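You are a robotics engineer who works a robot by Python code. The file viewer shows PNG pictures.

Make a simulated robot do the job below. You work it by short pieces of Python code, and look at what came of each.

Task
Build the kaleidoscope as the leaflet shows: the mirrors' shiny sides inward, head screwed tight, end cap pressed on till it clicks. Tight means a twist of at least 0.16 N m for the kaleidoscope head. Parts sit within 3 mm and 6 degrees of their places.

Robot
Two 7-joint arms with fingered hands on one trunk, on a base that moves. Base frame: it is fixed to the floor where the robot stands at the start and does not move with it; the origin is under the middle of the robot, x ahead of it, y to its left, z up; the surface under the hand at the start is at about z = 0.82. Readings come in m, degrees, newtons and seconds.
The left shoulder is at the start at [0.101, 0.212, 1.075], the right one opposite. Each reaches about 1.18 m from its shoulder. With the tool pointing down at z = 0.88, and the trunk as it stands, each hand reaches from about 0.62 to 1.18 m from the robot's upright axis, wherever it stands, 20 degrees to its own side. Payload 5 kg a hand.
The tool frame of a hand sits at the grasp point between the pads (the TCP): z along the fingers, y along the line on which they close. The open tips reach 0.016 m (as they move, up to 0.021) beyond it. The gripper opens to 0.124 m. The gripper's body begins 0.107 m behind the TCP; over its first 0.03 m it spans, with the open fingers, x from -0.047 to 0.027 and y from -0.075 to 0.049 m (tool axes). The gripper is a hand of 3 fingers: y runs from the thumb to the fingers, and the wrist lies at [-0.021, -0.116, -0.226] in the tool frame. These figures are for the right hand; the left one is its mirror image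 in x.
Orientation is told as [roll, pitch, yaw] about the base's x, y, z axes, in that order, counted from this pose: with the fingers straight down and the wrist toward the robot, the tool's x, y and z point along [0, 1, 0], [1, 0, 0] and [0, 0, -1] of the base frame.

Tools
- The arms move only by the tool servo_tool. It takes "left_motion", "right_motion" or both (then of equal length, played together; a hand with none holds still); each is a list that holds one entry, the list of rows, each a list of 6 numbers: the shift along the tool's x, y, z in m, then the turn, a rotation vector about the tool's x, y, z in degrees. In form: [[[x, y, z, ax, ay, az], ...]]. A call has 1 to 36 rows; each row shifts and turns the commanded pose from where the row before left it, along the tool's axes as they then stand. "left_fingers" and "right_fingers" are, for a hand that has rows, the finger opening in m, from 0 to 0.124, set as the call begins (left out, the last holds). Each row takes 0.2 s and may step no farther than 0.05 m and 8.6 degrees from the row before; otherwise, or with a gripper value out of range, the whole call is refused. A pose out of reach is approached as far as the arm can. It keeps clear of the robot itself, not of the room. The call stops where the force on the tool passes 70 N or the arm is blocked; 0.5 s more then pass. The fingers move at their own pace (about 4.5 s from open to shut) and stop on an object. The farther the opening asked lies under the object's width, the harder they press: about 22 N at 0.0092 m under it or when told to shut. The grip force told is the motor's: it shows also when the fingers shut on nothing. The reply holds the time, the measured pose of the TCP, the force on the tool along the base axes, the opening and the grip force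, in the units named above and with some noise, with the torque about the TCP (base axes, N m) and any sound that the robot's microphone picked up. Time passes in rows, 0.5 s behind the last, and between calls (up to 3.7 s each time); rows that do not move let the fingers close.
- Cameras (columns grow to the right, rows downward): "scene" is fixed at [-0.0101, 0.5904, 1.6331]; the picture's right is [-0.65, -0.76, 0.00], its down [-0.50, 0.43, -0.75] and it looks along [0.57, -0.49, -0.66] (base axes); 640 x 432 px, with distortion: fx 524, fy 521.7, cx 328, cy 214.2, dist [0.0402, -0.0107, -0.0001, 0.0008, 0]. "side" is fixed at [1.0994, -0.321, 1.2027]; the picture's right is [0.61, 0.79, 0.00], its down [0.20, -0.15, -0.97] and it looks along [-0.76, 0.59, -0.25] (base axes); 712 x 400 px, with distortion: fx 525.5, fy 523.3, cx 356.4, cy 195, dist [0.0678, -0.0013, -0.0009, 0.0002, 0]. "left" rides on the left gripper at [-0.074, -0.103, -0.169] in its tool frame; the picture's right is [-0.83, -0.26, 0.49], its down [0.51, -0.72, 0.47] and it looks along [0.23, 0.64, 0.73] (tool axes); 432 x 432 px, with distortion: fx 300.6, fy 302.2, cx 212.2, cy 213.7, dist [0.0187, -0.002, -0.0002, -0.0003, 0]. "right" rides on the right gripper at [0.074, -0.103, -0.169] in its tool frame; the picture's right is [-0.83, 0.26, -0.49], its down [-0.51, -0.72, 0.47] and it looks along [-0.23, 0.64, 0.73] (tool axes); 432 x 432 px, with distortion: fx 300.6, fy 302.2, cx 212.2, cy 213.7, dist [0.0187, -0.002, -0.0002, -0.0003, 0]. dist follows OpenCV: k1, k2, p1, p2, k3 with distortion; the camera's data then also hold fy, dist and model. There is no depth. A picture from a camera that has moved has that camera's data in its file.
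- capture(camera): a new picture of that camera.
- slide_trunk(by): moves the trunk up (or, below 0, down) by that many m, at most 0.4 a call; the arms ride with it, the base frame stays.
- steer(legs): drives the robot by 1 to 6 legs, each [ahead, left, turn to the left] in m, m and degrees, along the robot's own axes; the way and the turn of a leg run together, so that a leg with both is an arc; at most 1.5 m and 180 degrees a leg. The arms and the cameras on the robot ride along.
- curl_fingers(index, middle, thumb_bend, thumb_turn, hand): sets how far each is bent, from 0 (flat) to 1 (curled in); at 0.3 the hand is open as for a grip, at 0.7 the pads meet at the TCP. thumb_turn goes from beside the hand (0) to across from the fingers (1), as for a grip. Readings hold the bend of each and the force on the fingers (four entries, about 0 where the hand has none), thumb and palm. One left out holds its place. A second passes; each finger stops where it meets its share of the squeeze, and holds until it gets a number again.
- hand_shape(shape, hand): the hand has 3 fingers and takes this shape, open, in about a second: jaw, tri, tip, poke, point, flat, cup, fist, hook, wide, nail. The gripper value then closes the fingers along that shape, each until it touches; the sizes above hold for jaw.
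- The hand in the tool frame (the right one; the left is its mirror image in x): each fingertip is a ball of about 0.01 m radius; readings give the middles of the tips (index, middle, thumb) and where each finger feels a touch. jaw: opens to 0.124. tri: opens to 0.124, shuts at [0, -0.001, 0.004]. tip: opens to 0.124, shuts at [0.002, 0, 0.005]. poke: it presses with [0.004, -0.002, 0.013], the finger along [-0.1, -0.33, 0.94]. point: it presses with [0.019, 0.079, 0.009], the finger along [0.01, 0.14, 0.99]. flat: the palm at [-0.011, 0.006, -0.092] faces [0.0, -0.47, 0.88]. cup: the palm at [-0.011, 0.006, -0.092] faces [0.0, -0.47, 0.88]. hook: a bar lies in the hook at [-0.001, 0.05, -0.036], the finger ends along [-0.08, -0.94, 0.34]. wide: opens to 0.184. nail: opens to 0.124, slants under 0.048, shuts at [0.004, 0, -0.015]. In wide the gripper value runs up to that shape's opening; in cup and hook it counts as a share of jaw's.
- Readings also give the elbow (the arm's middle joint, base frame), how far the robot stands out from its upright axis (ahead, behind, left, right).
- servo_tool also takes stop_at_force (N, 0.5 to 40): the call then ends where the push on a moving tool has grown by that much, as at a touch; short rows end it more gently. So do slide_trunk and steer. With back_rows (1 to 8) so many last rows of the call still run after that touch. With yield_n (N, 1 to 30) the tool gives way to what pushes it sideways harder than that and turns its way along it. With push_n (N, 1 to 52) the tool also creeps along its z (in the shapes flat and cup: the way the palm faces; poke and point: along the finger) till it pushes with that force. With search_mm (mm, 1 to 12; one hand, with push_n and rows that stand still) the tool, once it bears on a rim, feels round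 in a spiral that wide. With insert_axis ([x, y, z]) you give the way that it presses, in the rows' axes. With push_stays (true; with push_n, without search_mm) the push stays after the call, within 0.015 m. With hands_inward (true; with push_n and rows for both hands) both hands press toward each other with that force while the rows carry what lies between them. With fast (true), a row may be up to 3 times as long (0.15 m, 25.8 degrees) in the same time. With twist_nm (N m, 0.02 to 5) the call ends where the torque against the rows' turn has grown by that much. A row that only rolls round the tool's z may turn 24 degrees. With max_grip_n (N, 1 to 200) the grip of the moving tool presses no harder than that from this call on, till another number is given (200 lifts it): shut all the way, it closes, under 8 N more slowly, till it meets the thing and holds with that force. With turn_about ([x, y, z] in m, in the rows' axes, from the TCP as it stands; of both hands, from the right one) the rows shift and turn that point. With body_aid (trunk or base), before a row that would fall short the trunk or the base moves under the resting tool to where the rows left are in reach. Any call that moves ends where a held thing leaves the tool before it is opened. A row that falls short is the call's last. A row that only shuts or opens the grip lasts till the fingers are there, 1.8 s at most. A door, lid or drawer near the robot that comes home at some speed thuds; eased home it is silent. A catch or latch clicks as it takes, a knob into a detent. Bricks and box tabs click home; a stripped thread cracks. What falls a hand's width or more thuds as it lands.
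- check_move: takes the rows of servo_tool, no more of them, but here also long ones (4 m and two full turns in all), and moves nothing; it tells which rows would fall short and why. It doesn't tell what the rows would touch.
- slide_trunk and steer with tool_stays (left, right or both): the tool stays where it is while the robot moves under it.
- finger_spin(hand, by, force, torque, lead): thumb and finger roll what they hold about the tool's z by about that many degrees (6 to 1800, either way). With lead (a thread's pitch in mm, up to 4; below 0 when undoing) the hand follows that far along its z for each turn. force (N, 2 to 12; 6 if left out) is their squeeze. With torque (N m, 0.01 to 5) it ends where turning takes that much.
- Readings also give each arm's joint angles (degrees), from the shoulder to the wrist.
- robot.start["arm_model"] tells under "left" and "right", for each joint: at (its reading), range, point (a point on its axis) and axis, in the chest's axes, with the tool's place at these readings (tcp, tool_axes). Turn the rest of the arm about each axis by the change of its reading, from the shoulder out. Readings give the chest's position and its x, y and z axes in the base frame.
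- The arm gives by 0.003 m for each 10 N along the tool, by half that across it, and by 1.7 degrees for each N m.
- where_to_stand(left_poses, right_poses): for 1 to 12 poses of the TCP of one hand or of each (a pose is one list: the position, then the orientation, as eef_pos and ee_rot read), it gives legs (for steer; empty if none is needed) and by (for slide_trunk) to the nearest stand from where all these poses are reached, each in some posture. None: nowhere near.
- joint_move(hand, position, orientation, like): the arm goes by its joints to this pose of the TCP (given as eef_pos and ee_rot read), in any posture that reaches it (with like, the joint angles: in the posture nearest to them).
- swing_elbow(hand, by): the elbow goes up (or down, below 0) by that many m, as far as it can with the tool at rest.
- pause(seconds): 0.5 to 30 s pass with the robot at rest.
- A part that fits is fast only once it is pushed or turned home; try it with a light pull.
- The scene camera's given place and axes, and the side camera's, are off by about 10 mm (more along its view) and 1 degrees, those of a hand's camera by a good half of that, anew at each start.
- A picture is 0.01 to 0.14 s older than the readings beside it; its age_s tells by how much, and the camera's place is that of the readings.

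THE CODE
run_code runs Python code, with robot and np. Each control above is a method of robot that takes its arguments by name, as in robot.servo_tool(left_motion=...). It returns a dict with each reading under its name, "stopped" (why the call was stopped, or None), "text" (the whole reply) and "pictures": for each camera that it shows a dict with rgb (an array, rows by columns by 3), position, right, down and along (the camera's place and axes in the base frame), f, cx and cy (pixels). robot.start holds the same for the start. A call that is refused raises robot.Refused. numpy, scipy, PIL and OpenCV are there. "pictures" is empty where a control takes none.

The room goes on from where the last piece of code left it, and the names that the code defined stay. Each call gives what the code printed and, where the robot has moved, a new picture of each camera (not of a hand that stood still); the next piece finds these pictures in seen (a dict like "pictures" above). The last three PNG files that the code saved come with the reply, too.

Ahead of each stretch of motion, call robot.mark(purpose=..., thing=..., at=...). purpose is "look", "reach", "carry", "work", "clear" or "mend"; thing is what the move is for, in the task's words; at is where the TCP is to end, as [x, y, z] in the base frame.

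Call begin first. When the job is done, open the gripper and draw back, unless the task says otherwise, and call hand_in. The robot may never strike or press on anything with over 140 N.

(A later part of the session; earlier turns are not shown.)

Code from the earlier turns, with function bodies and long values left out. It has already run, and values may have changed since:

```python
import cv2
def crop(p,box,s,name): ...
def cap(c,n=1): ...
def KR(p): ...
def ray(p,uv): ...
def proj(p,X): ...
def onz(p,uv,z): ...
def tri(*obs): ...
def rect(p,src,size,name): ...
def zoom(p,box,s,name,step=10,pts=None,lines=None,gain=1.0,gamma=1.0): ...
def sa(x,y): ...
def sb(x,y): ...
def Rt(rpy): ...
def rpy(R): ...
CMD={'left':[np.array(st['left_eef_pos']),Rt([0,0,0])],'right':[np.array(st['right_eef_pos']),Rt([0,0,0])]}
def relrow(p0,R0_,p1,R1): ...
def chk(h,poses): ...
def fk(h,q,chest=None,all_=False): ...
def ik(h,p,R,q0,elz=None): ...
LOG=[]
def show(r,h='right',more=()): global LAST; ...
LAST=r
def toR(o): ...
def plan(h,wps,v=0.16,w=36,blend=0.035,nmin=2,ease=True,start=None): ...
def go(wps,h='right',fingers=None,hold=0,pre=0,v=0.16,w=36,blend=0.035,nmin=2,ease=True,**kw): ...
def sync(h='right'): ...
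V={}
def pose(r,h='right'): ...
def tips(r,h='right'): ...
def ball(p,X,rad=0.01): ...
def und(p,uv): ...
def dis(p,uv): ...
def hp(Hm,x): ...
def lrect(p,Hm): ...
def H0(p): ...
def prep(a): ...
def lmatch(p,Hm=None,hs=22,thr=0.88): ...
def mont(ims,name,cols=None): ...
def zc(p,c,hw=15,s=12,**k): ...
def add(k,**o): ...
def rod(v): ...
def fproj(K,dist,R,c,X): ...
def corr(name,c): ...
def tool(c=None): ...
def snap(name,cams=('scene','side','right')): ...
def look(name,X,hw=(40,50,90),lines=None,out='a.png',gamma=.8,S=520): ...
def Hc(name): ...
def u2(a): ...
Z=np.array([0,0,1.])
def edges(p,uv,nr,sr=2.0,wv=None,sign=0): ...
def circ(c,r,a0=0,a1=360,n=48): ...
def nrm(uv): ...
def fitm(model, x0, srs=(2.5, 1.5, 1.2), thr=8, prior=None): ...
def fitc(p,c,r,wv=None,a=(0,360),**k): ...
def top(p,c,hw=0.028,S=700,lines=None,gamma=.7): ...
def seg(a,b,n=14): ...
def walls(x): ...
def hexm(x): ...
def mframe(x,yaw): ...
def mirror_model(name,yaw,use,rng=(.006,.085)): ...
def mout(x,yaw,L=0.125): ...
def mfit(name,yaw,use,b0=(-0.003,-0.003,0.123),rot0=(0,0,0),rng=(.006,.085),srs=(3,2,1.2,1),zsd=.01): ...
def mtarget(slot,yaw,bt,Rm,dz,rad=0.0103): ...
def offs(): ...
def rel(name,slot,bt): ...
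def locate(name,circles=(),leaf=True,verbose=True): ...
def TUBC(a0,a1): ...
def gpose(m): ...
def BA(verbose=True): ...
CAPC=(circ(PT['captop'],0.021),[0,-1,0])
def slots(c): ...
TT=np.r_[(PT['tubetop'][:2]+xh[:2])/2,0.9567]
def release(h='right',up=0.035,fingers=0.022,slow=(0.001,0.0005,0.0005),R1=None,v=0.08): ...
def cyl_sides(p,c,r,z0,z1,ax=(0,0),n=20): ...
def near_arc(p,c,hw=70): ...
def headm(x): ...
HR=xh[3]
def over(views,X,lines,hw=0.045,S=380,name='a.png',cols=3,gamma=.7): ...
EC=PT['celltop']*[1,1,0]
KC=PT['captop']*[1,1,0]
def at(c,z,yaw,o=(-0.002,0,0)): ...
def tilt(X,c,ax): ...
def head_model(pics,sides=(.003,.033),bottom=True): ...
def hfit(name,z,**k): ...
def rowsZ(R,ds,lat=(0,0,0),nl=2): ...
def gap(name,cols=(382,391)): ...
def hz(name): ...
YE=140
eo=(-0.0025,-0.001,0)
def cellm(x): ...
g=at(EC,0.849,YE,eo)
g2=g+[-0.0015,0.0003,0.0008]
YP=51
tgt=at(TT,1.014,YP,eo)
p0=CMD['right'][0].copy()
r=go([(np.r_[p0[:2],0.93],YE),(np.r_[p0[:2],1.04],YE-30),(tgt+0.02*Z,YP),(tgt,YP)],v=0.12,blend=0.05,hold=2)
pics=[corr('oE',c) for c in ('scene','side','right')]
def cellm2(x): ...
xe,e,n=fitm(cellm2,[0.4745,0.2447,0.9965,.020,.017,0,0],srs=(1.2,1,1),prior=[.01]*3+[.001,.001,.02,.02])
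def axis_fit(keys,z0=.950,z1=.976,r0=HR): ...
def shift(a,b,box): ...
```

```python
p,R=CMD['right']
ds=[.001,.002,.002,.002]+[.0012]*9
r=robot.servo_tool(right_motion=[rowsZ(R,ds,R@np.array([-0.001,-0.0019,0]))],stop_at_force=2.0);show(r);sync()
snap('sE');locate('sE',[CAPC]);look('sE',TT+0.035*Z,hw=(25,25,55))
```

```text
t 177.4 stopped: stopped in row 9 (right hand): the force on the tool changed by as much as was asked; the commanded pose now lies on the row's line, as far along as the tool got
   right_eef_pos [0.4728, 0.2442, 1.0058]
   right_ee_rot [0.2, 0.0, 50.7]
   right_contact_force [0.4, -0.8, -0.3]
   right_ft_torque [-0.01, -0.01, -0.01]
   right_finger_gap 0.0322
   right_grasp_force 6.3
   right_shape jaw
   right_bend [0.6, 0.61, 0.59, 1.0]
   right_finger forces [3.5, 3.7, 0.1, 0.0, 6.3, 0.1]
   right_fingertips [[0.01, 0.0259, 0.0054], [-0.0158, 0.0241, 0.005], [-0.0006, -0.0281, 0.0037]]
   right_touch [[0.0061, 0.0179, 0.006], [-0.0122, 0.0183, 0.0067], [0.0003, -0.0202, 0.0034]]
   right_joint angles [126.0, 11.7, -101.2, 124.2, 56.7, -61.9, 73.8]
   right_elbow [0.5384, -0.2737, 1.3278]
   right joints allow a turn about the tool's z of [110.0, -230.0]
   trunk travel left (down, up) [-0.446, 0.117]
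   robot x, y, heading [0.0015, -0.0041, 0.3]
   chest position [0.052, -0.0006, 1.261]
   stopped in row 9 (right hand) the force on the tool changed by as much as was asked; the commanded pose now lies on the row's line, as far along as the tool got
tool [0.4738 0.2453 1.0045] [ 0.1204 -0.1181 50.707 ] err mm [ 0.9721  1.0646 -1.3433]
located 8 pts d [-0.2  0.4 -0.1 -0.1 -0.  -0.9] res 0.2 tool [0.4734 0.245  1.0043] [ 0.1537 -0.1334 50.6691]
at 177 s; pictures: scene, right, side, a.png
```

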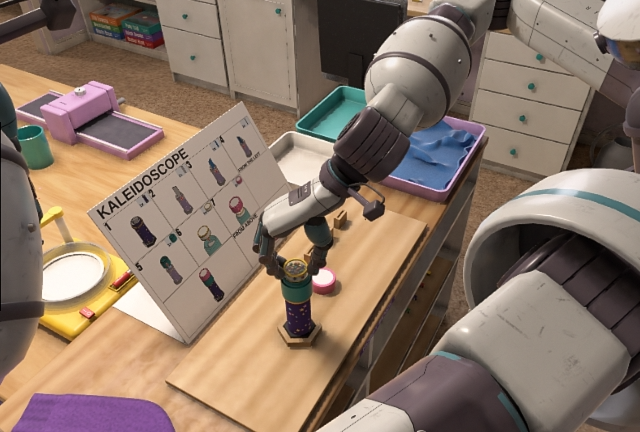

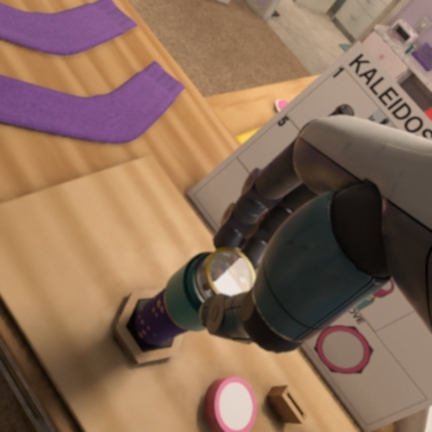

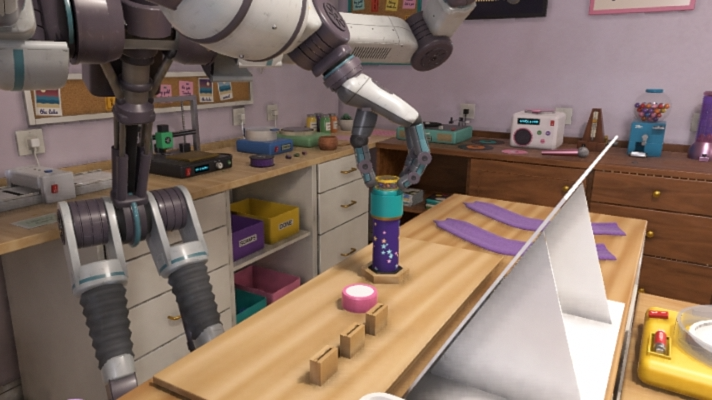

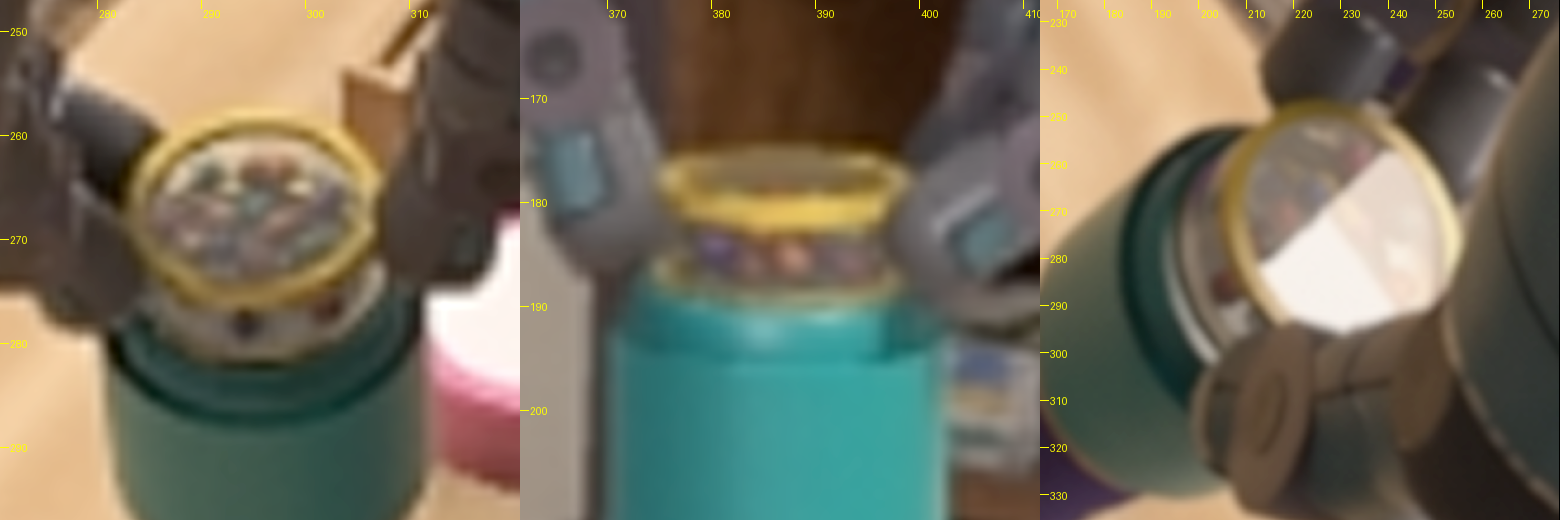

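```python
CMD['right']=[np.array([0.4728,0.2443,1.005]),Rt([0,0,YP])]
robot.mark(purpose='clear',thing='bead cell',at=(CMD['right'][0]+0.03*Z).tolist())
r=release(up=0.03,fingers=0.074,slow=(0.0005,0,0))
snap('rE');locate('rE',[CAPC]);look('rE',TT+0.033*Z,hw=(25,25,50))
```

```text
t 180.6 stopped: None
   right_eef_pos [0.4732, 0.2445, 1.0344]
   right_ee_rot [0.2, 0.0, 50.7]
   right_contact_force [0.0, 0.1, -0.2]
   right_ft_torque [-0.01, -0.02, 0.02]
   right_finger_gap 0.0704
   right_grasp_force 0.1
   right_shape jaw
   right_bend [0.46, 0.46, 0.49, 1.0]
   right_finger forces [0.1, 0.1, 0.0, 0.0, 0.0, 0.0]
   right_fingertips [[0.0085, 0.0458, 0.0051], [-0.0164, 0.0463, 0.005], [0.0001, -0.0471, 0.0029]]
   right_joint angles [127.9, 12.2, -98.7, 124.2, 60.6, -62.8, 72.2]
   right_elbow [0.5344, -0.2773, 1.3463]
   right joints allow a turn about the tool's z of [110.0, -220.0]
   trunk travel left (down, up) [-0.446, 0.117]
   robot x, y, heading [0.0015, -0.0041, 0.3]
   chest position [0.052, -0.0006, 1.261]
tool [0.4724 0.2455 1.0338] [ 0.1799  0.0793 50.6623] err mm [-0.4086  1.2292 -1.1742]
located 8 pts d [ 1.2  0.2  0.3 -0.9 -1.7 -1. ] res 0.2 tool [0.4738 0.2451 1.0344] [ 0.162  -0.025  50.5999]
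at 181 s; pictures: scene, right, side, a.png
```

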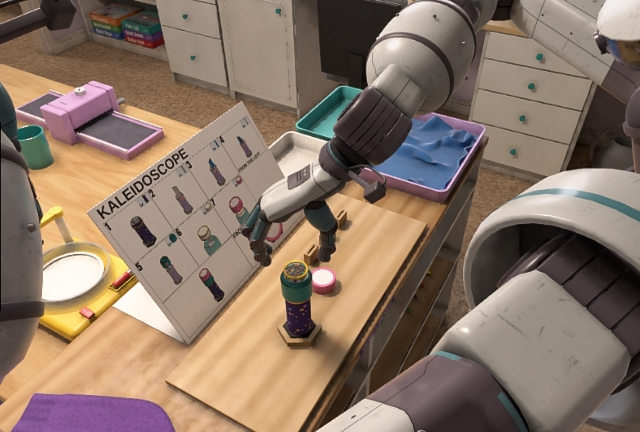

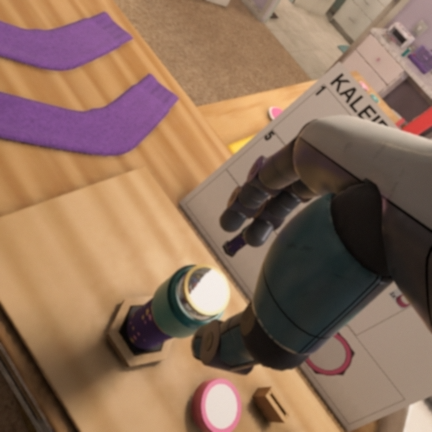

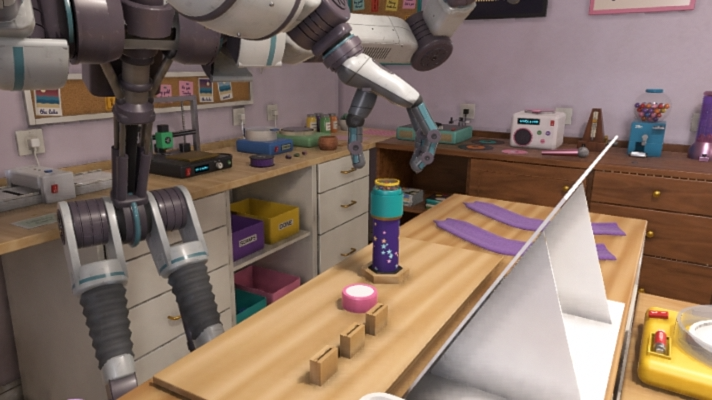

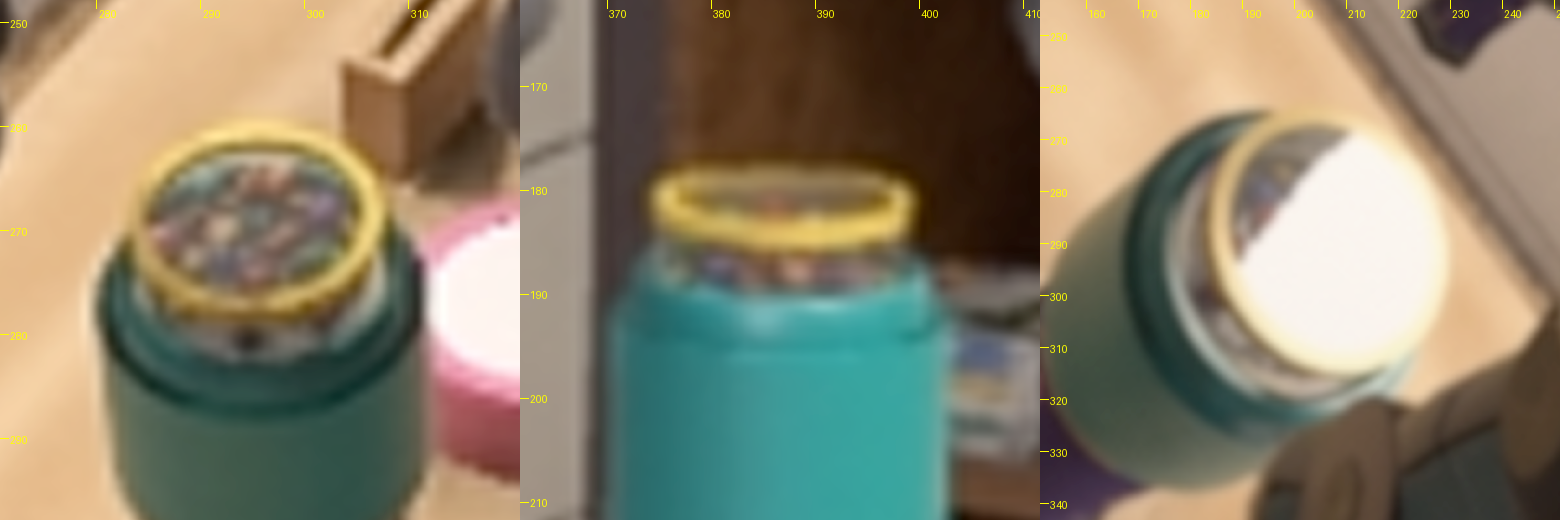

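```python
g=at(KC,0.8525,YP,eo)+[-0.0003,-0.0003,0]
wps=[(np.r_[g[:2],1.025],YP),(g,YP)]
t=robot.check_move(right_motion=[plan('right',wps,v=0.12,blend=.04)[0]])['text'];print(t);assert 'every row' in t
robot.mark(purpose='reach',thing='end cap',at=g.tolist())
r=go(wps,v=0.12,blend=.04)
snap('gK');look('gK',KC+0.85*Z,hw=(35,45,75),lines=[circ(KC+.855*Z,.0265)])
```

```text
every row is in reach
right fingertips at the last pose, as now bent (base frame): [[0.555, 0.182, 0.847], [0.574, 0.166, 0.847], [0.502, 0.103, 0.849]]
t 184.1 stopped: None
   right_eef_pos [0.533, 0.1405, 0.8535]
   right_ee_rot [0.2, 0.1, 50.7]
   right_contact_force [0.2, 0.8, 0.3]
   right_ft_torque [-0.01, -0.02, 0.0]
   right_finger_gap 0.0704
   right_grasp_force 0.1
   right_shape jaw
   right_bend [0.46, 0.46, 0.49, 1.0]
   right_finger forces [0.0, 0.0, 0.1, 0.1, 0.0, 0.0]
   right_fingertips [[0.0085, 0.0458, 0.0051], [-0.0164, 0.0463, 0.005], [0.0001, -0.0471, 0.0029]]
   right_joint angles [113.0, 24.8, -110.7, 122.2, 40.5, -52.5, 66.1]
   right_elbow [0.5157, -0.3815, 1.2187]
   right joints allow a turn about the tool's z of [120.0, -30.0]
   trunk travel left (down, up) [-0.446, 0.117]
   robot x, y, heading [0.0015, -0.0041, 0.3]
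   chest position [0.0522, -0.0006, 1.2607]
   rows 15 cmd [0.5332 0.1411 0.8525] [ 0.  0. 51.] err mm [-0.2488 -0.5871  1.    ]
tool [0.5336 0.1409 0.852 ] [ 0.1352  0.0851 50.676 ] err mm [ 0.3262 -0.226  -0.5271]
at 184 s; pictures: scene, right, side, a.png
```

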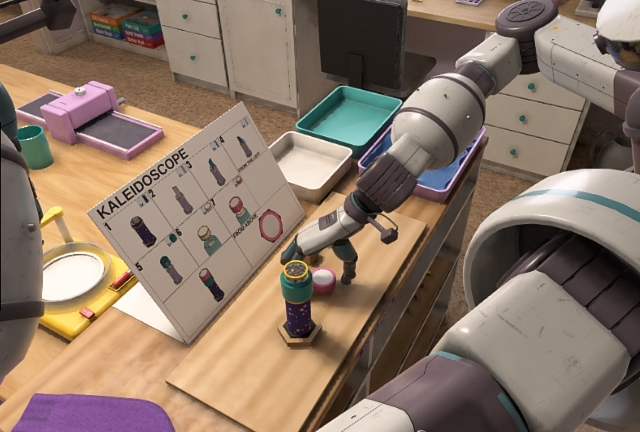

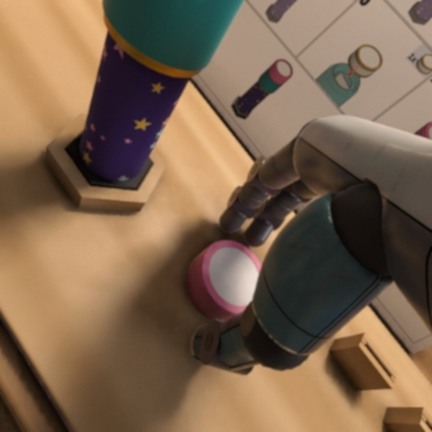

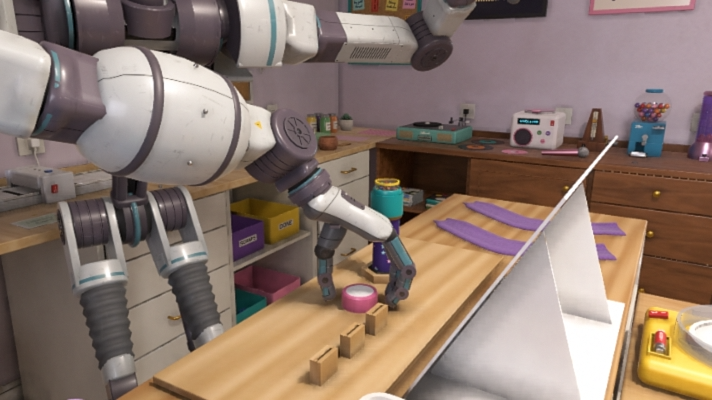

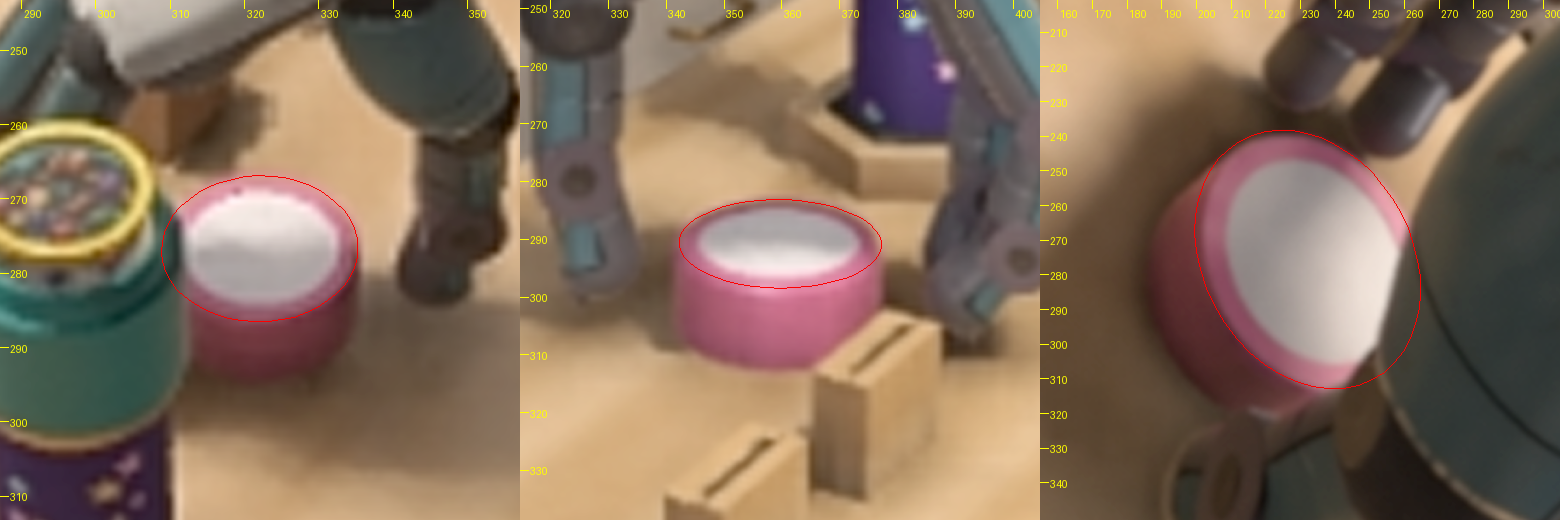

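```python
r=go([],fingers=0.0,hold=6,max_grip_n=25)
ff=r['right_finger forces'];assert min(ff[0],ff[1])>3 and ff[4]>10
snap('cK')
tgt=at(TT,1.028,YP,eo)+[0,-0.0008,0]
robot.mark(purpose='carry',thing='end cap',at=[float(tgt[0]),float(tgt[1]),1.005])
p0=CMD['right'][0].copy()
r=go([(np.r_[p0[:2],1.052],YP),(tgt+0.018*Z,YP),(tgt,YP)],v=0.12,blend=0.045,hold=2)
snap('oK');locate('oK',[]);look('oK',TT+0.05*Z,hw=(28,28,60),lines=[circ(TT*[1,1,0]+1.0075*Z,.0265),circ(TT*[1,1,0]+1.0305*Z,.0265),circ(TT*[1,1,0]+.981*Z,HR)])
```

```text
t 186.6 stopped: None
   right_eef_pos [0.5329, 0.1401, 0.8536]
   right_ee_rot [0.2, 0.0, 50.7]
   right_contact_force [0.0, -0.3, -0.4]
   right_mean force [0.03, -0.02, 0.13]
   right_ft_torque [0.0, 0.01, 0.02]
   right_finger_gap 0.045
   right_grasp_force 21.9
   right_shape jaw
   right_bend [0.56, 0.56, 0.55, 1.0]
   right_finger forces [13.3, 7.6, 0.0, 0.0, 20.6, 0.1]
   right_fingertips [[0.0084, 0.0312, 0.0053], [-0.0166, 0.0309, 0.0049], [0.0009, -0.0339, 0.0031]]
   right_touch [[0.0061, 0.0254, 0.0056], [-0.0133, 0.0242, 0.0055], [-0.0008, -0.0262, 0.0027]]
   right_joint angles [113.0, 24.9, -110.8, 122.2, 40.4, -52.5, 66.2]
   right_elbow [0.5165, -0.3807, 1.2178]
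   right joints allow a turn about the tool's z of [120.0, -30.0]
   trunk travel left (down, up) [-0.446, 0.117]
   robot x, y, heading [0.0015, -0.0041, 0.3]
   chest position [0.0521, -0.0006, 1.2608]
   rows 6 cmd [0.5332 0.1411 0.8525] [ 0.  0. 51.] err mm [-0.3488 -0.9871  1.1   ]
tool [0.5335 0.1404 0.852 ] [ 0.1298  0.0506 50.6678] err mm [ 0.2081 -0.6745 -0.4583]
t 190.5 stopped: None
   right_eef_pos [0.4747, 0.2455, 1.0266]
   right_ee_rot [-0.1, -0.2, 50.6]
   right_contact_force [-0.4, -0.8, 0.0]
   right_mean force [0.34, -0.12, -0.42]
   right_ft_torque [0.0, -0.01, 0.01]
   right_finger_gap 0.0448
   right_grasp_force 22.1
   right_shape jaw
   right_bend [0.56, 0.56, 0.55, 1.0]
   right_finger forces [13.0, 7.9, 0.0, 0.1, 20.7, 0.1]
   right_fingertips [[0.0084, 0.0312, 0.0053], [-0.0166, 0.0309, 0.0049], [0.0009, -0.0339, 0.0031]]
   right_touch [[0.006, 0.0245, 0.0049], [-0.0124, 0.0237, 0.0054], [0.0003, -0.0265, 0.0027]]
   right_joint angles [128.1, 11.8, -99.8, 124.2, 59.5, -62.1, 73.1]
   right_elbow [0.5343, -0.2739, 1.3435]
   right joints allow a turn about the tool's z of [110.0, -220.0]
   trunk travel left (down, up) [-0.446, 0.117]
   robot x, y, heading [0.0015, -0.0041, 0.3]
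   chest position [0.051, -0.0006, 1.2612]
   rows 19 cmd [0.4727 0.2449 1.028 ] [ 0.  0. 51.] err mm [ 2.0438  0.5688 -1.4   ]
tool [0.4746 0.2466 1.0268] [ 0.0508 -0.3116 50.6519] err mm [ 1.9688  1.6266 -1.2041]
located 7 pts d [-0.1 -0.2 -0.4  0.  -0.1  0.6] res 0.18 tool [0.4743 0.2466 1.0271] [ 0.0249 -0.3044 50.6723]
at 191 s; pictures: scene, right, side, a.png
```

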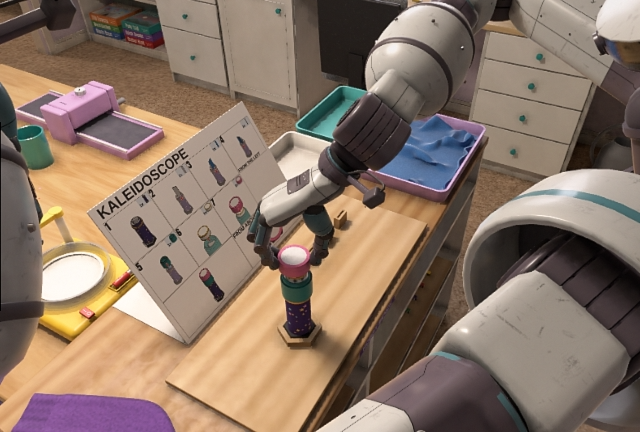

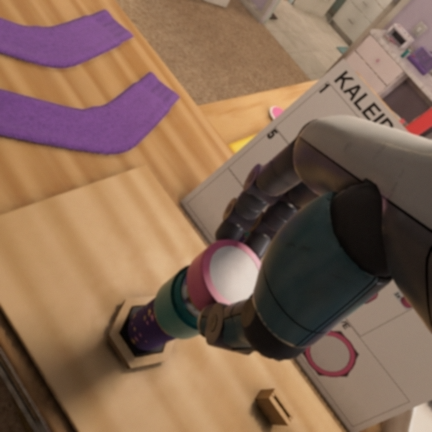

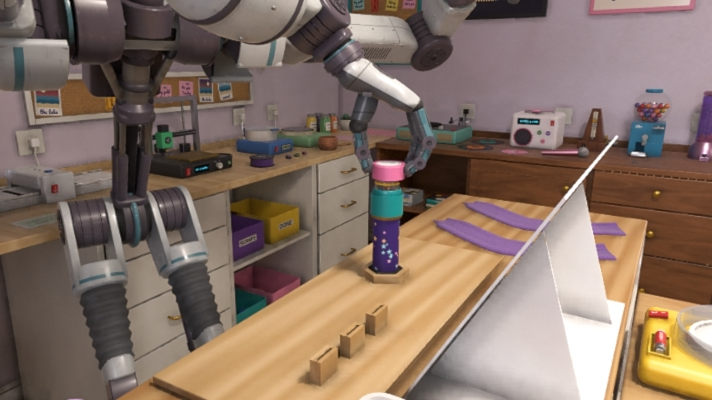

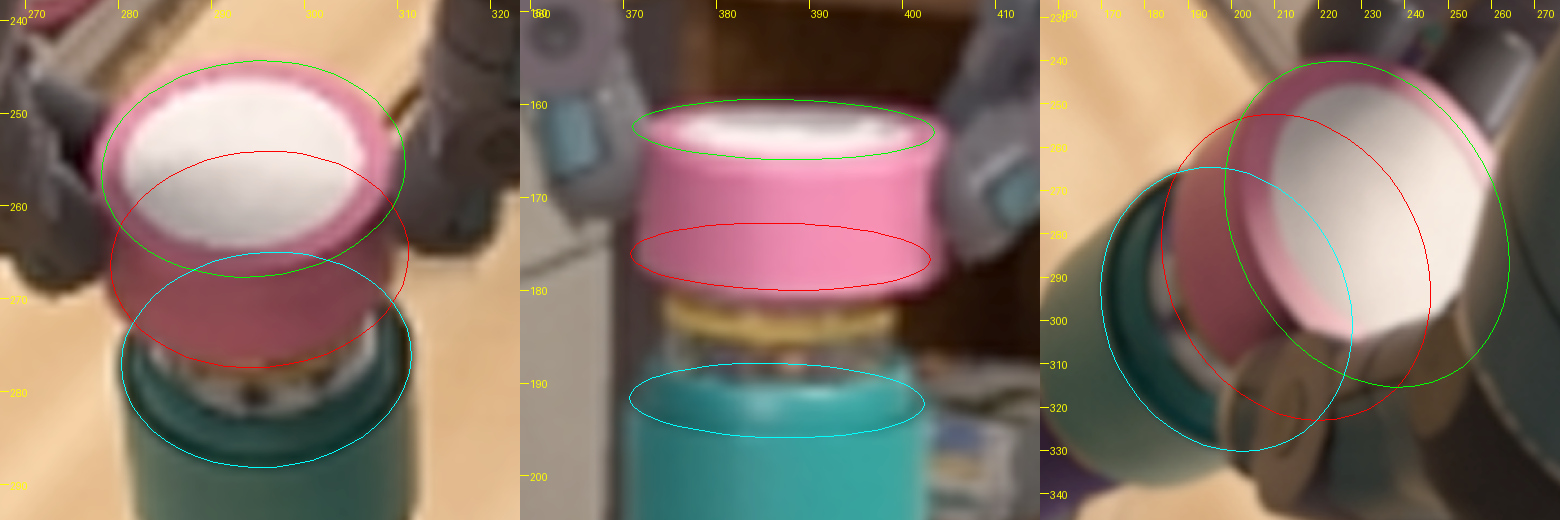

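```python
def kfit(name,z,cams=('scene','side','right'),bottom=True):
    pics=[corr(name,c) for c in cams]
    def m(x):
        c=np.array(x[:3]);o=[]
        for cn,p in zip(cams,pics):
            a=near_arc(p,c,0)[0]
            if cn=='right': o.append((p,tilt(circ(c,x[5],a-190,a+50,n=30),c,x[3:5]),[0,-1,0]))
            else:
                o.append((p,tilt(circ(c,x[5]),c,x[3:5]),[0,-1,0]))
                o+=[(p,tilt(s,c,x[3:5]),None) for s in cyl_sides(p,c,x[6],c[2]-.021,c[2]-.002,n=10)]
            if bottom:o.append((p,tilt(circ(c-x[7]*Z,x[6],a-70,a+(70 if cn!='right' else 10),n=20),c,x[3:5]),None))
        return o
    x,e,n=fitm(m,[*TT[:2],z,0,0,.021,.0266,.0235],srs=(2.2,1.2,1),prior=[.01]*3+[.03,.03,.001,.001,.001]);print('cap top rel tube',(x[:3]-TT)*1000,'z',x[2],'tilt',np.degrees(x[3:5]),x[5:],e,n);return x
xk=kfit('oK',1.030);_=kfit('oK',1.030,cams=('scene','side'))
xa=axis_fit([('oK',c) for c in ('scene','side','right')])
p,R=V['oK']['T'];print(R.T@(xk[:3]-p))
```

```text
cap top rel tube [ 2.2964  0.9038 73.824 ] z 1.030524024614481 tilt [0.3487 0.5231] [0.0208 0.0262 0.0239] 0.14 197
cap top rel tube [ 2.1446  0.8492 73.7456] z 1.0304455506119143 tilt [0.3312 0.213 ] [0.0208 0.0258 0.024 ] 0.11 161
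axis [ 0.3754 -0.1754] 0.026756224034190337 0.19 114
[-0.0029 -0.0005 -0.0034]
at 191 s; pictures: none, as the robot has not moved
```

```python
p,R=CMD['right']
ds=[.001,.002,.003,.004,.004,.003]+[.0014]*9
r=robot.servo_tool(right_motion=[rowsZ(R,ds,(-0.0019,-0.001,0))],stop_at_force=3.0);show(r);sync()
snap('sK');locate('sK',[]);xk=kfit('sK',LAST['right_eef_pos'][2]+.0034,bottom=False);xa=axis_fit([('sK',c) for c in ('scene','side','right')])
look('sK',TT+0.035*Z,hw=(28,28,60))
```

```text
t 193.8 stopped: stopped in row 14 (right hand): the force on the tool changed by as much as was asked; the commanded pose now lies on the row's line, as far along as the tool got
   right_eef_pos [0.4707, 0.2441, 1.0022]
   right_ee_rot [0.0, -0.2, 50.6]
   right_contact_force [0.3, 0.1, 1.1]
   right_ft_torque [-0.01, 0.0, -0.01]
   right_finger_gap 0.0448
   right_grasp_force 22.4
   right_shape jaw
   right_bend [0.56, 0.56, 0.55, 1.0]
   right_finger forces [13.3, 8.2, 0.0, 0.0, 20.8, 0.0]
   right_fingertips [[0.0084, 0.0312, 0.0053], [-0.0166, 0.0309, 0.0049], [0.0009, -0.0339, 0.0031]]
   right_touch [[0.0058, 0.0245, 0.0047], [-0.0124, 0.0245, 0.0057], [-0.0001, -0.0264, 0.0035]]
   right_joint angles [126.2, 11.6, -101.6, 124.4, 56.1, -61.8, 74.5]
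   right_elbow [0.5369, -0.2735, 1.3295]
   right joints allow a turn about the tool's z of [110.0, -230.0]
   trunk travel left (down, up) [-0.446, 0.118]
   robot x, y, heading [0.0015, -0.0041, 0.3]
   chest position [0.0515, -0.001, 1.2614]
   stopped in row 14 (right hand) the force on the tool changed by as much as was asked; the commanded pose now lies on the row's line, as far along as the tool got
tool [0.4717 0.2453 1.0028] [ 0.1138 -0.205  50.6224] err mm [0.9986 1.1698 0.6217]
located 8 pts d [ 0.3 -0.1  0.3 -0.2 -0.6  0.2] res 0.16 tool [0.4723 0.2453 1.0029] [ 0.0863 -0.2288 50.6213]
cap top rel tube [-0.0519 -0.8104 49.3792] z 1.0060792475725857 tilt [0.9186 0.4148] [0.021  0.0239 0.0235] 0.16 144
axis [ 0.1004 -0.4499] 0.026909557210327745 0.08 101
at 194 s; pictures: scene, right, side, a.png
```

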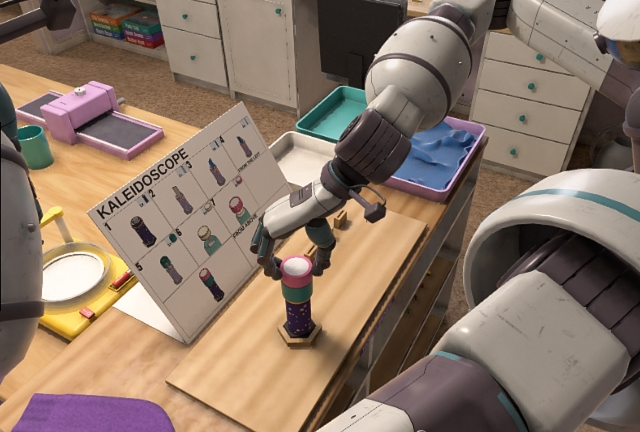

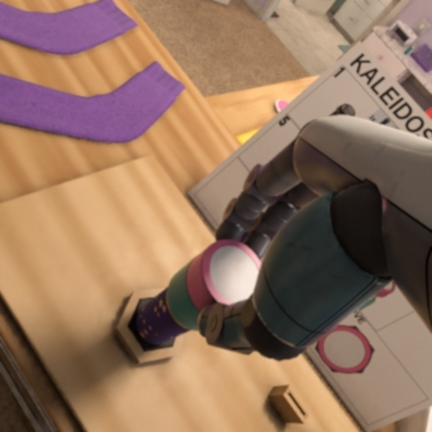

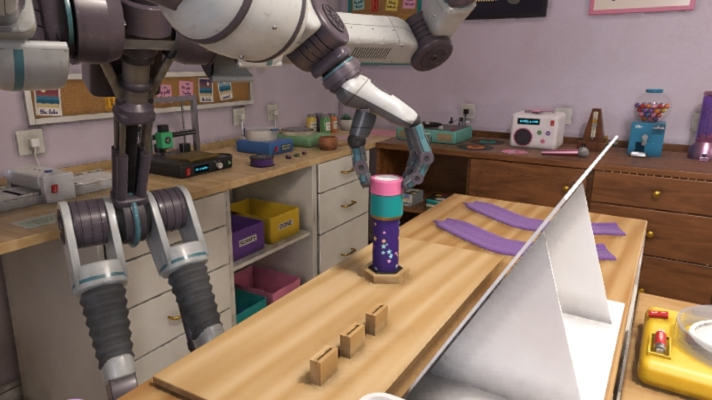

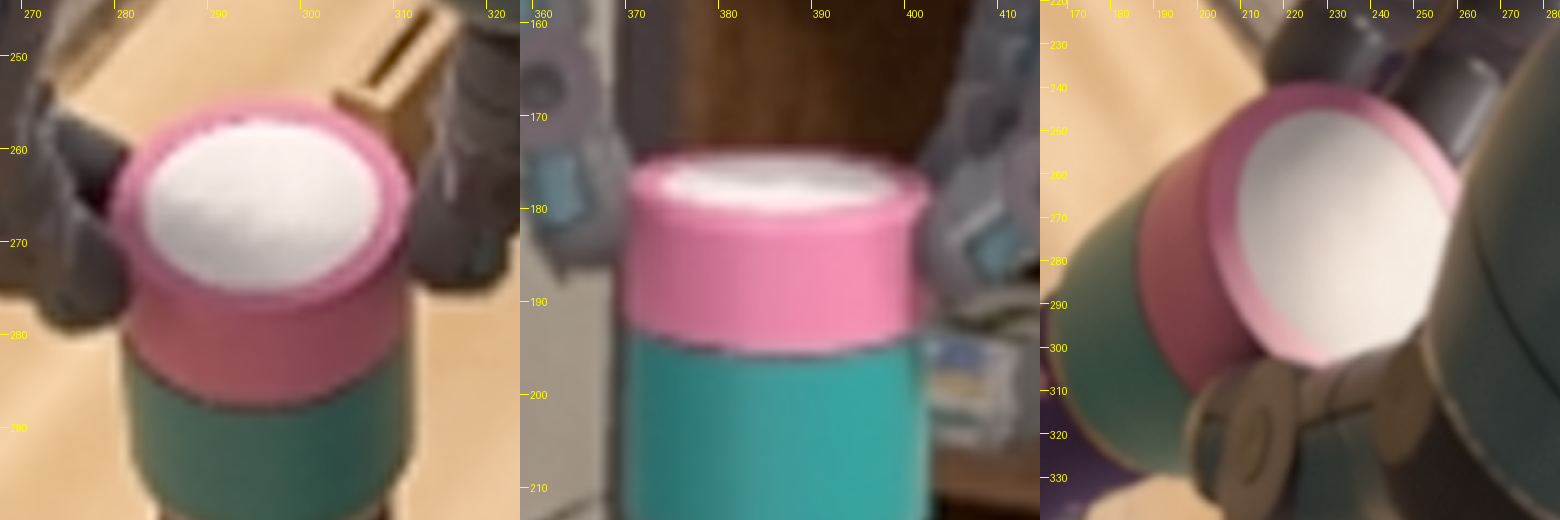

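```python
def sounds(r):
    for line in r['text'].split('\n'):
        if not line.startswith(('left','right_','t:','trunk','robot','stands','chest','right joints')): print('>>',line)
sounds(LAST)
robot.mark(purpose='work',thing='end cap',at=[0.472,0.245,1.001])
p,R=CMD['right']
r=robot.servo_tool(right_motion=[rowsZ(R,[.0008]*13)],stop_at_force=19.0);show(r);sounds(r);sync()
snap('pK');locate('pK',[]);xk=kfit('pK',1.0055,bottom=False)
look('pK',TT+0.035*Z,hw=(28,28,60))
```

```text
>> stopped in row 14 (right hand): the force on the tool changed by as much as was asked; the commanded pose now lies on the row's line, as far along as the tool got
t 196.8 stopped: None
   right_eef_pos [0.4714, 0.2434, 1.0009]
   right_ee_rot [0.0, -0.4, 50.6]
   right_contact_force [-1.6, 1.2, 19.2]
   right_ft_torque [-0.02, 0.04, 0.0]
   right_finger_gap 0.0453
   right_grasp_force 22.3
   right_shape jaw
   right_bend [0.56, 0.56, 0.55, 1.0]
   right_finger forces [14.8, 9.4, 0.1, 0.0, 23.3, 0.0]
   right_fingertips [[0.0084, 0.0312, 0.0053], [-0.0166, 0.0309, 0.0049], [0.0009, -0.0339, 0.0031]]
   right_touch [[0.006, 0.0248, 0.0035], [-0.0124, 0.0246, 0.004], [-0.0005, -0.026, 0.0032]]
   right_joint angles [125.7, 11.5, -101.7, 124.3, 55.4, -61.9, 74.6]
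   right_elbow [0.5376, -0.2737, 1.324]
   right joints allow a turn about the tool's z of [110.0, -230.0]
   trunk travel left (down, up) [-0.446, 0.118]
   robot x, y, heading [0.0015, -0.0041, 0.3]
   chest position [0.0501, -0.0006, 1.2615]
   heard snap
>> heard: snap
tool [0.4716 0.2451 0.9992] [ 0.0403 -0.446  50.6402] err mm [ 0.2068  1.7189 -1.7469]
located 8 pts d [ 0.3 -0.7 -0.5 -1.5 -0.8 -0. ] res 0.22 tool [0.4718 0.2457 1.0002] [ 0.0295 -0.5419 50.6586]
cap top rel tube [-0.1254  0.0395 48.2661] z 1.0049660735623007 tilt [0.6054 0.7658] [0.0208 0.0252 0.0235] 0.2 150
at 197 s; pictures: scene, side, a.png
```

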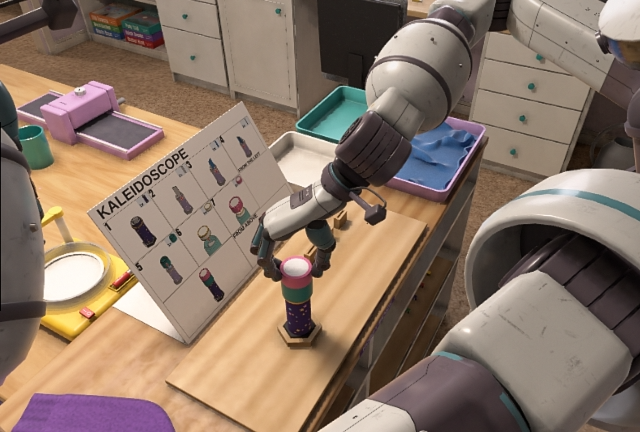

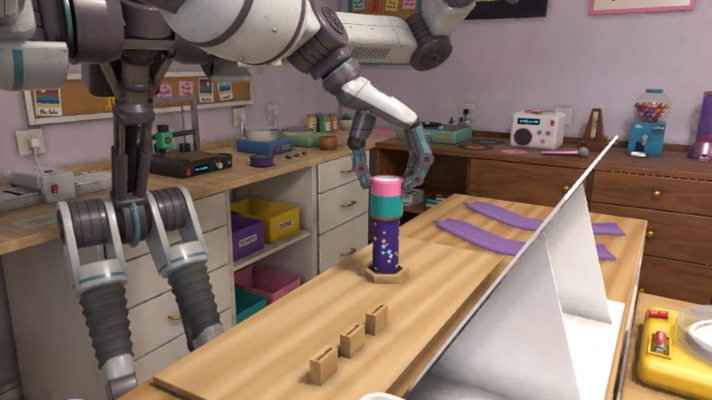

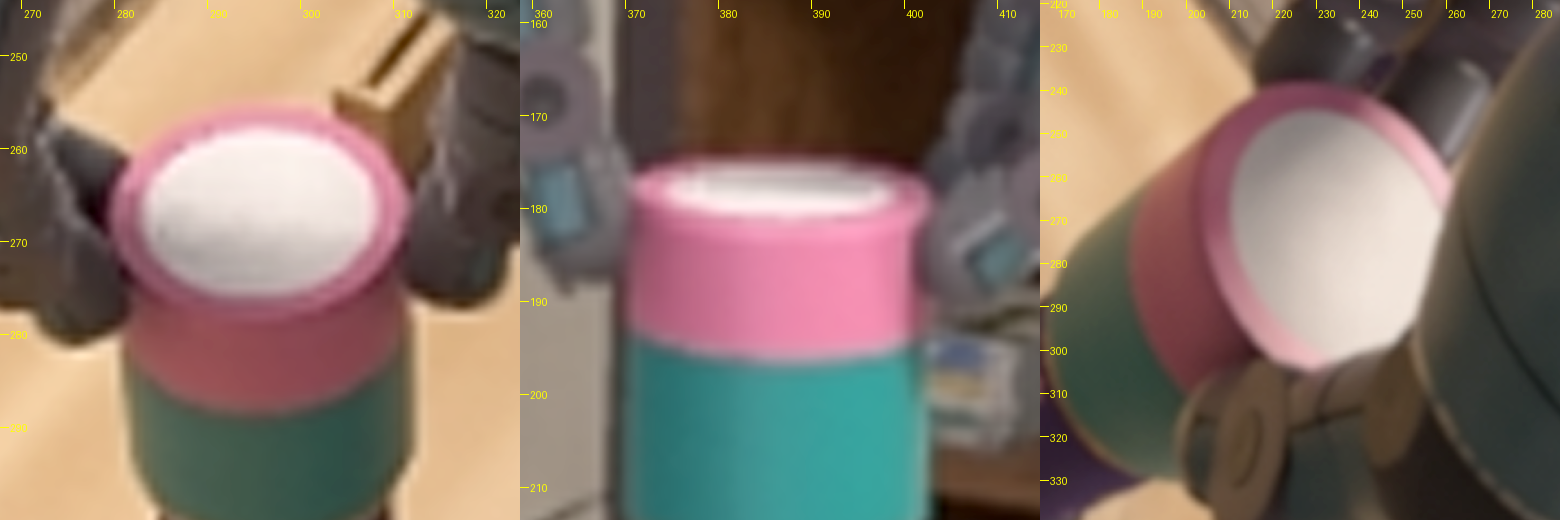

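```python
p,R=CMD['right']
r=robot.servo_tool(right_motion=[rowsZ(R,[-.002,-.003,-.003,-.002,-.001,-.0005,0,0,0])]);show(r);sounds(r);sync()
snap('uK');locate('uK',[]);xk=kfit('uK',LAST['right_eef_pos'][2]+.0036,bottom=False)
print('tube shift side',shift(V['pK']['side'],V['uK']['side'],(376,226,398,264)),'scene',shift(V['pK']['scene'],V['uK']['scene'],(286,306,310,326)))
look('uK',TT-0.03*Z,hw=(55,62,110))
```

```text
t 198.6 stopped: None
   right_eef_pos [0.47, 0.2433, 1.0027]
   right_ee_rot [0.1, -0.3, 50.6]
   right_contact_force [0.6, 0.5, -1.5]
   right_mean force [0.38, 0.4, -2.37]
   right_ft_torque [0.05, -0.02, 0.0]
   right_finger_gap 0.0443
   right_grasp_force 22.6
   right_shape jaw
   right_bend [0.56, 0.56, 0.56, 1.0]
   right_finger forces [13.7, 8.0, 0.1, 0.0, 20.9, 0.0]
   right_fingertips [[0.0084, 0.0312, 0.0053], [-0.0166, 0.0309, 0.0049], [0.0009, -0.0339, 0.0031]]
   right_touch [[0.0054, 0.0247, 0.0051], [-0.0128, 0.0254, 0.0043], [-0.0004, -0.0277, 0.003]]
   right_joint angles [125.8, 11.7, -101.4, 124.7, 55.8, -62.2, 74.5]
   right_elbow [0.5372, -0.2753, 1.3242]
   right joints allow a turn about the tool's z of [110.0, -230.0]
   trunk travel left (down, up) [-0.446, 0.118]
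   robot x, y, heading [0.0015, -0.0041, 0.3]
   chest position [0.051, -0.0006, 1.2614]
tool [0.471  0.244  1.0017] [ 0.0415 -0.3489 50.6932] err mm [ 0.992   0.7142 -1.0245]
located 8 pts d [ 0.3 -0.2  0.3 -0.7 -0.5 -0.9] res 0.21 tool [0.4715 0.2443 1.0018] [ 0.0644 -0.4114 50.6614]
cap top rel tube [-0.4578 -1.6125 48.54  ] z 1.0052400440711116 tilt [0.6464 0.7817] [0.0209 0.0261 0.0235] 0.19 147
tube shift side (array([-0.25, -0.1 ]), 0.99) scene (array([ 0.45, -0.37]), 0.97)
at 199 s; pictures: scene, side, a.png
```

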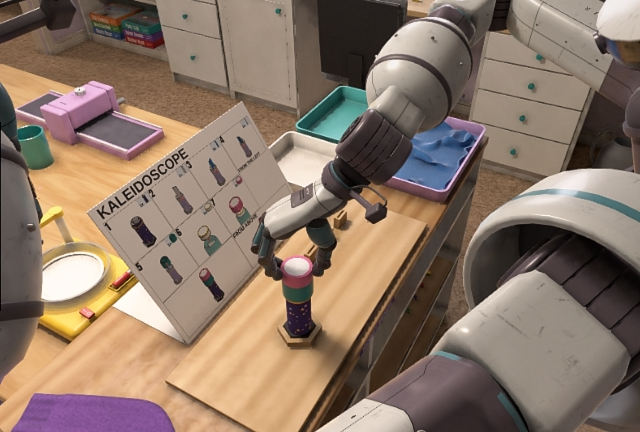

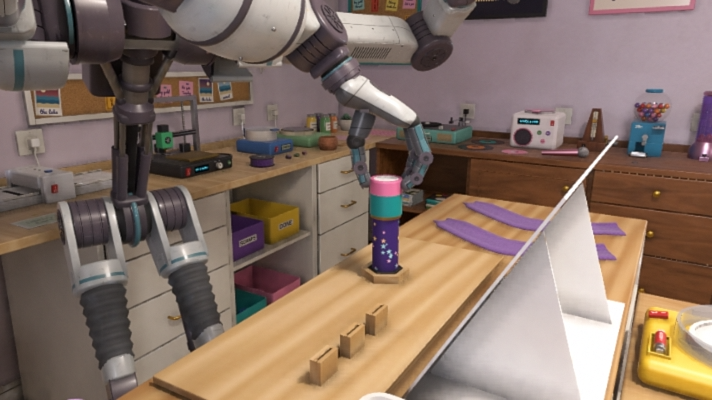

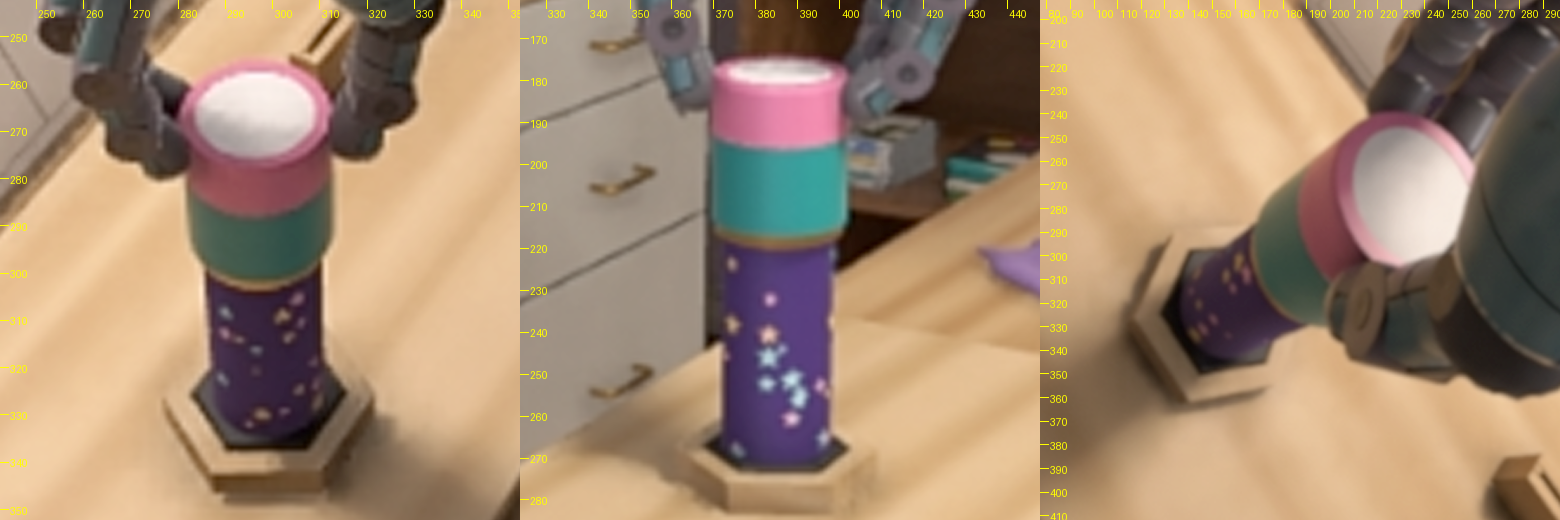

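```python
p,R=CMD['right'];end=np.array([0.53,0.10,1.14])
robot.mark(purpose='clear',thing='end cap',at=end.tolist())
rows=rowsZ(R,[.001,0,0],(0.0004,0.0008,0),nl=1)
r2,e_=plan('right',[(p+0.10*Z,YP),(end,35)],v=0.13,blend=.045,start=(p+[0.0004,0.0008,-0.001],R))
t=robot.check_move(right_motion=[rows+r2])['text'];print(t)
r=robot.servo_tool(right_motion=[rows+r2],right_fingers=0.10);CMD['right']=e_;show(r);sounds(r)
snap('end');xk=kfit('end',1.005,cams=('scene','side'));xa=axis_fit([('end','scene'),('end','side'),('end','right')])
print('tube shift vs start',shift(V['s1']['scene'],V['end']['scene'],(282,322,318,340)),shift(V['gC']['side'],V['end']['side'],(376,226,398,264)))
print('leaflet shift',shift(V['s1']['scene'],V['end']['scene'],(120,160,240,300)))
print([ (l['t'],l['heard']) for l in LOG if 'heard' in l])
look('end',TT-0.03*Z,hw=(55,62,90))
```

```text
every row is in reach
right fingertips at the last pose, as now bent (base frame): [[0.551, 0.126, 1.136], [0.566, 0.105, 1.136], [0.503, 0.081, 1.138]]
t 202.7 stopped: None
   right_eef_pos [0.5302, 0.1002, 1.1403]
   right_ee_rot [0.0, 0.3, 34.9]
   right_contact_force [0.2, -0.8, 0.5]
   right_ft_torque [0.01, -0.01, 0.0]
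   right_finger_gap 0.1002
   right_grasp_force 0.2
   right_shape jaw
   right_bend [0.38, 0.38, 0.38, 0.98]
   right_finger forces [0.1, 0.1, 0.1, 0.1, 0.1, 0.0]
   right_fingertips [[0.0076, 0.0591, 0.0057], [-0.0156, 0.0594, 0.0054], [-0.0011, -0.0608, 0.004]]
   right_joint angles [137.7, 30.5, -94.7, 129.7, 73.6, -68.4, 71.3]
   right_elbow [0.47, -0.4249, 1.4069]
   right joints allow a turn about the tool's z of [140.0, -230.0]
   trunk travel left (down, up) [-0.446, 0.118]
   robot x, y, heading [0.0015, -0.0041, 0.3]
   chest position [0.0512, 0.0002, 1.2608]
tool [0.5303 0.1005 1.1398] [-0.0852  0.1988 34.9196] err mm [ 0.3275  0.4615 -0.2452]
cap top rel tube [ 0.0742 -0.0636 48.2177] z 1.004917744776303 tilt [0.9323 0.5483] [0.021  0.0268 0.0241] 0.11 174
axis [ 0.37   -0.3254] 0.026720247908374087 0.18 119
tube shift vs start (array([0.05, 0.02]), 1.0) (array([-0.13, -0.02]), 0.99)
leaflet shift (array([-0.,  0.]), 1.0)
[(196.8, 'snap')]
at 203 s; pictures: scene, right, side, a.png
```

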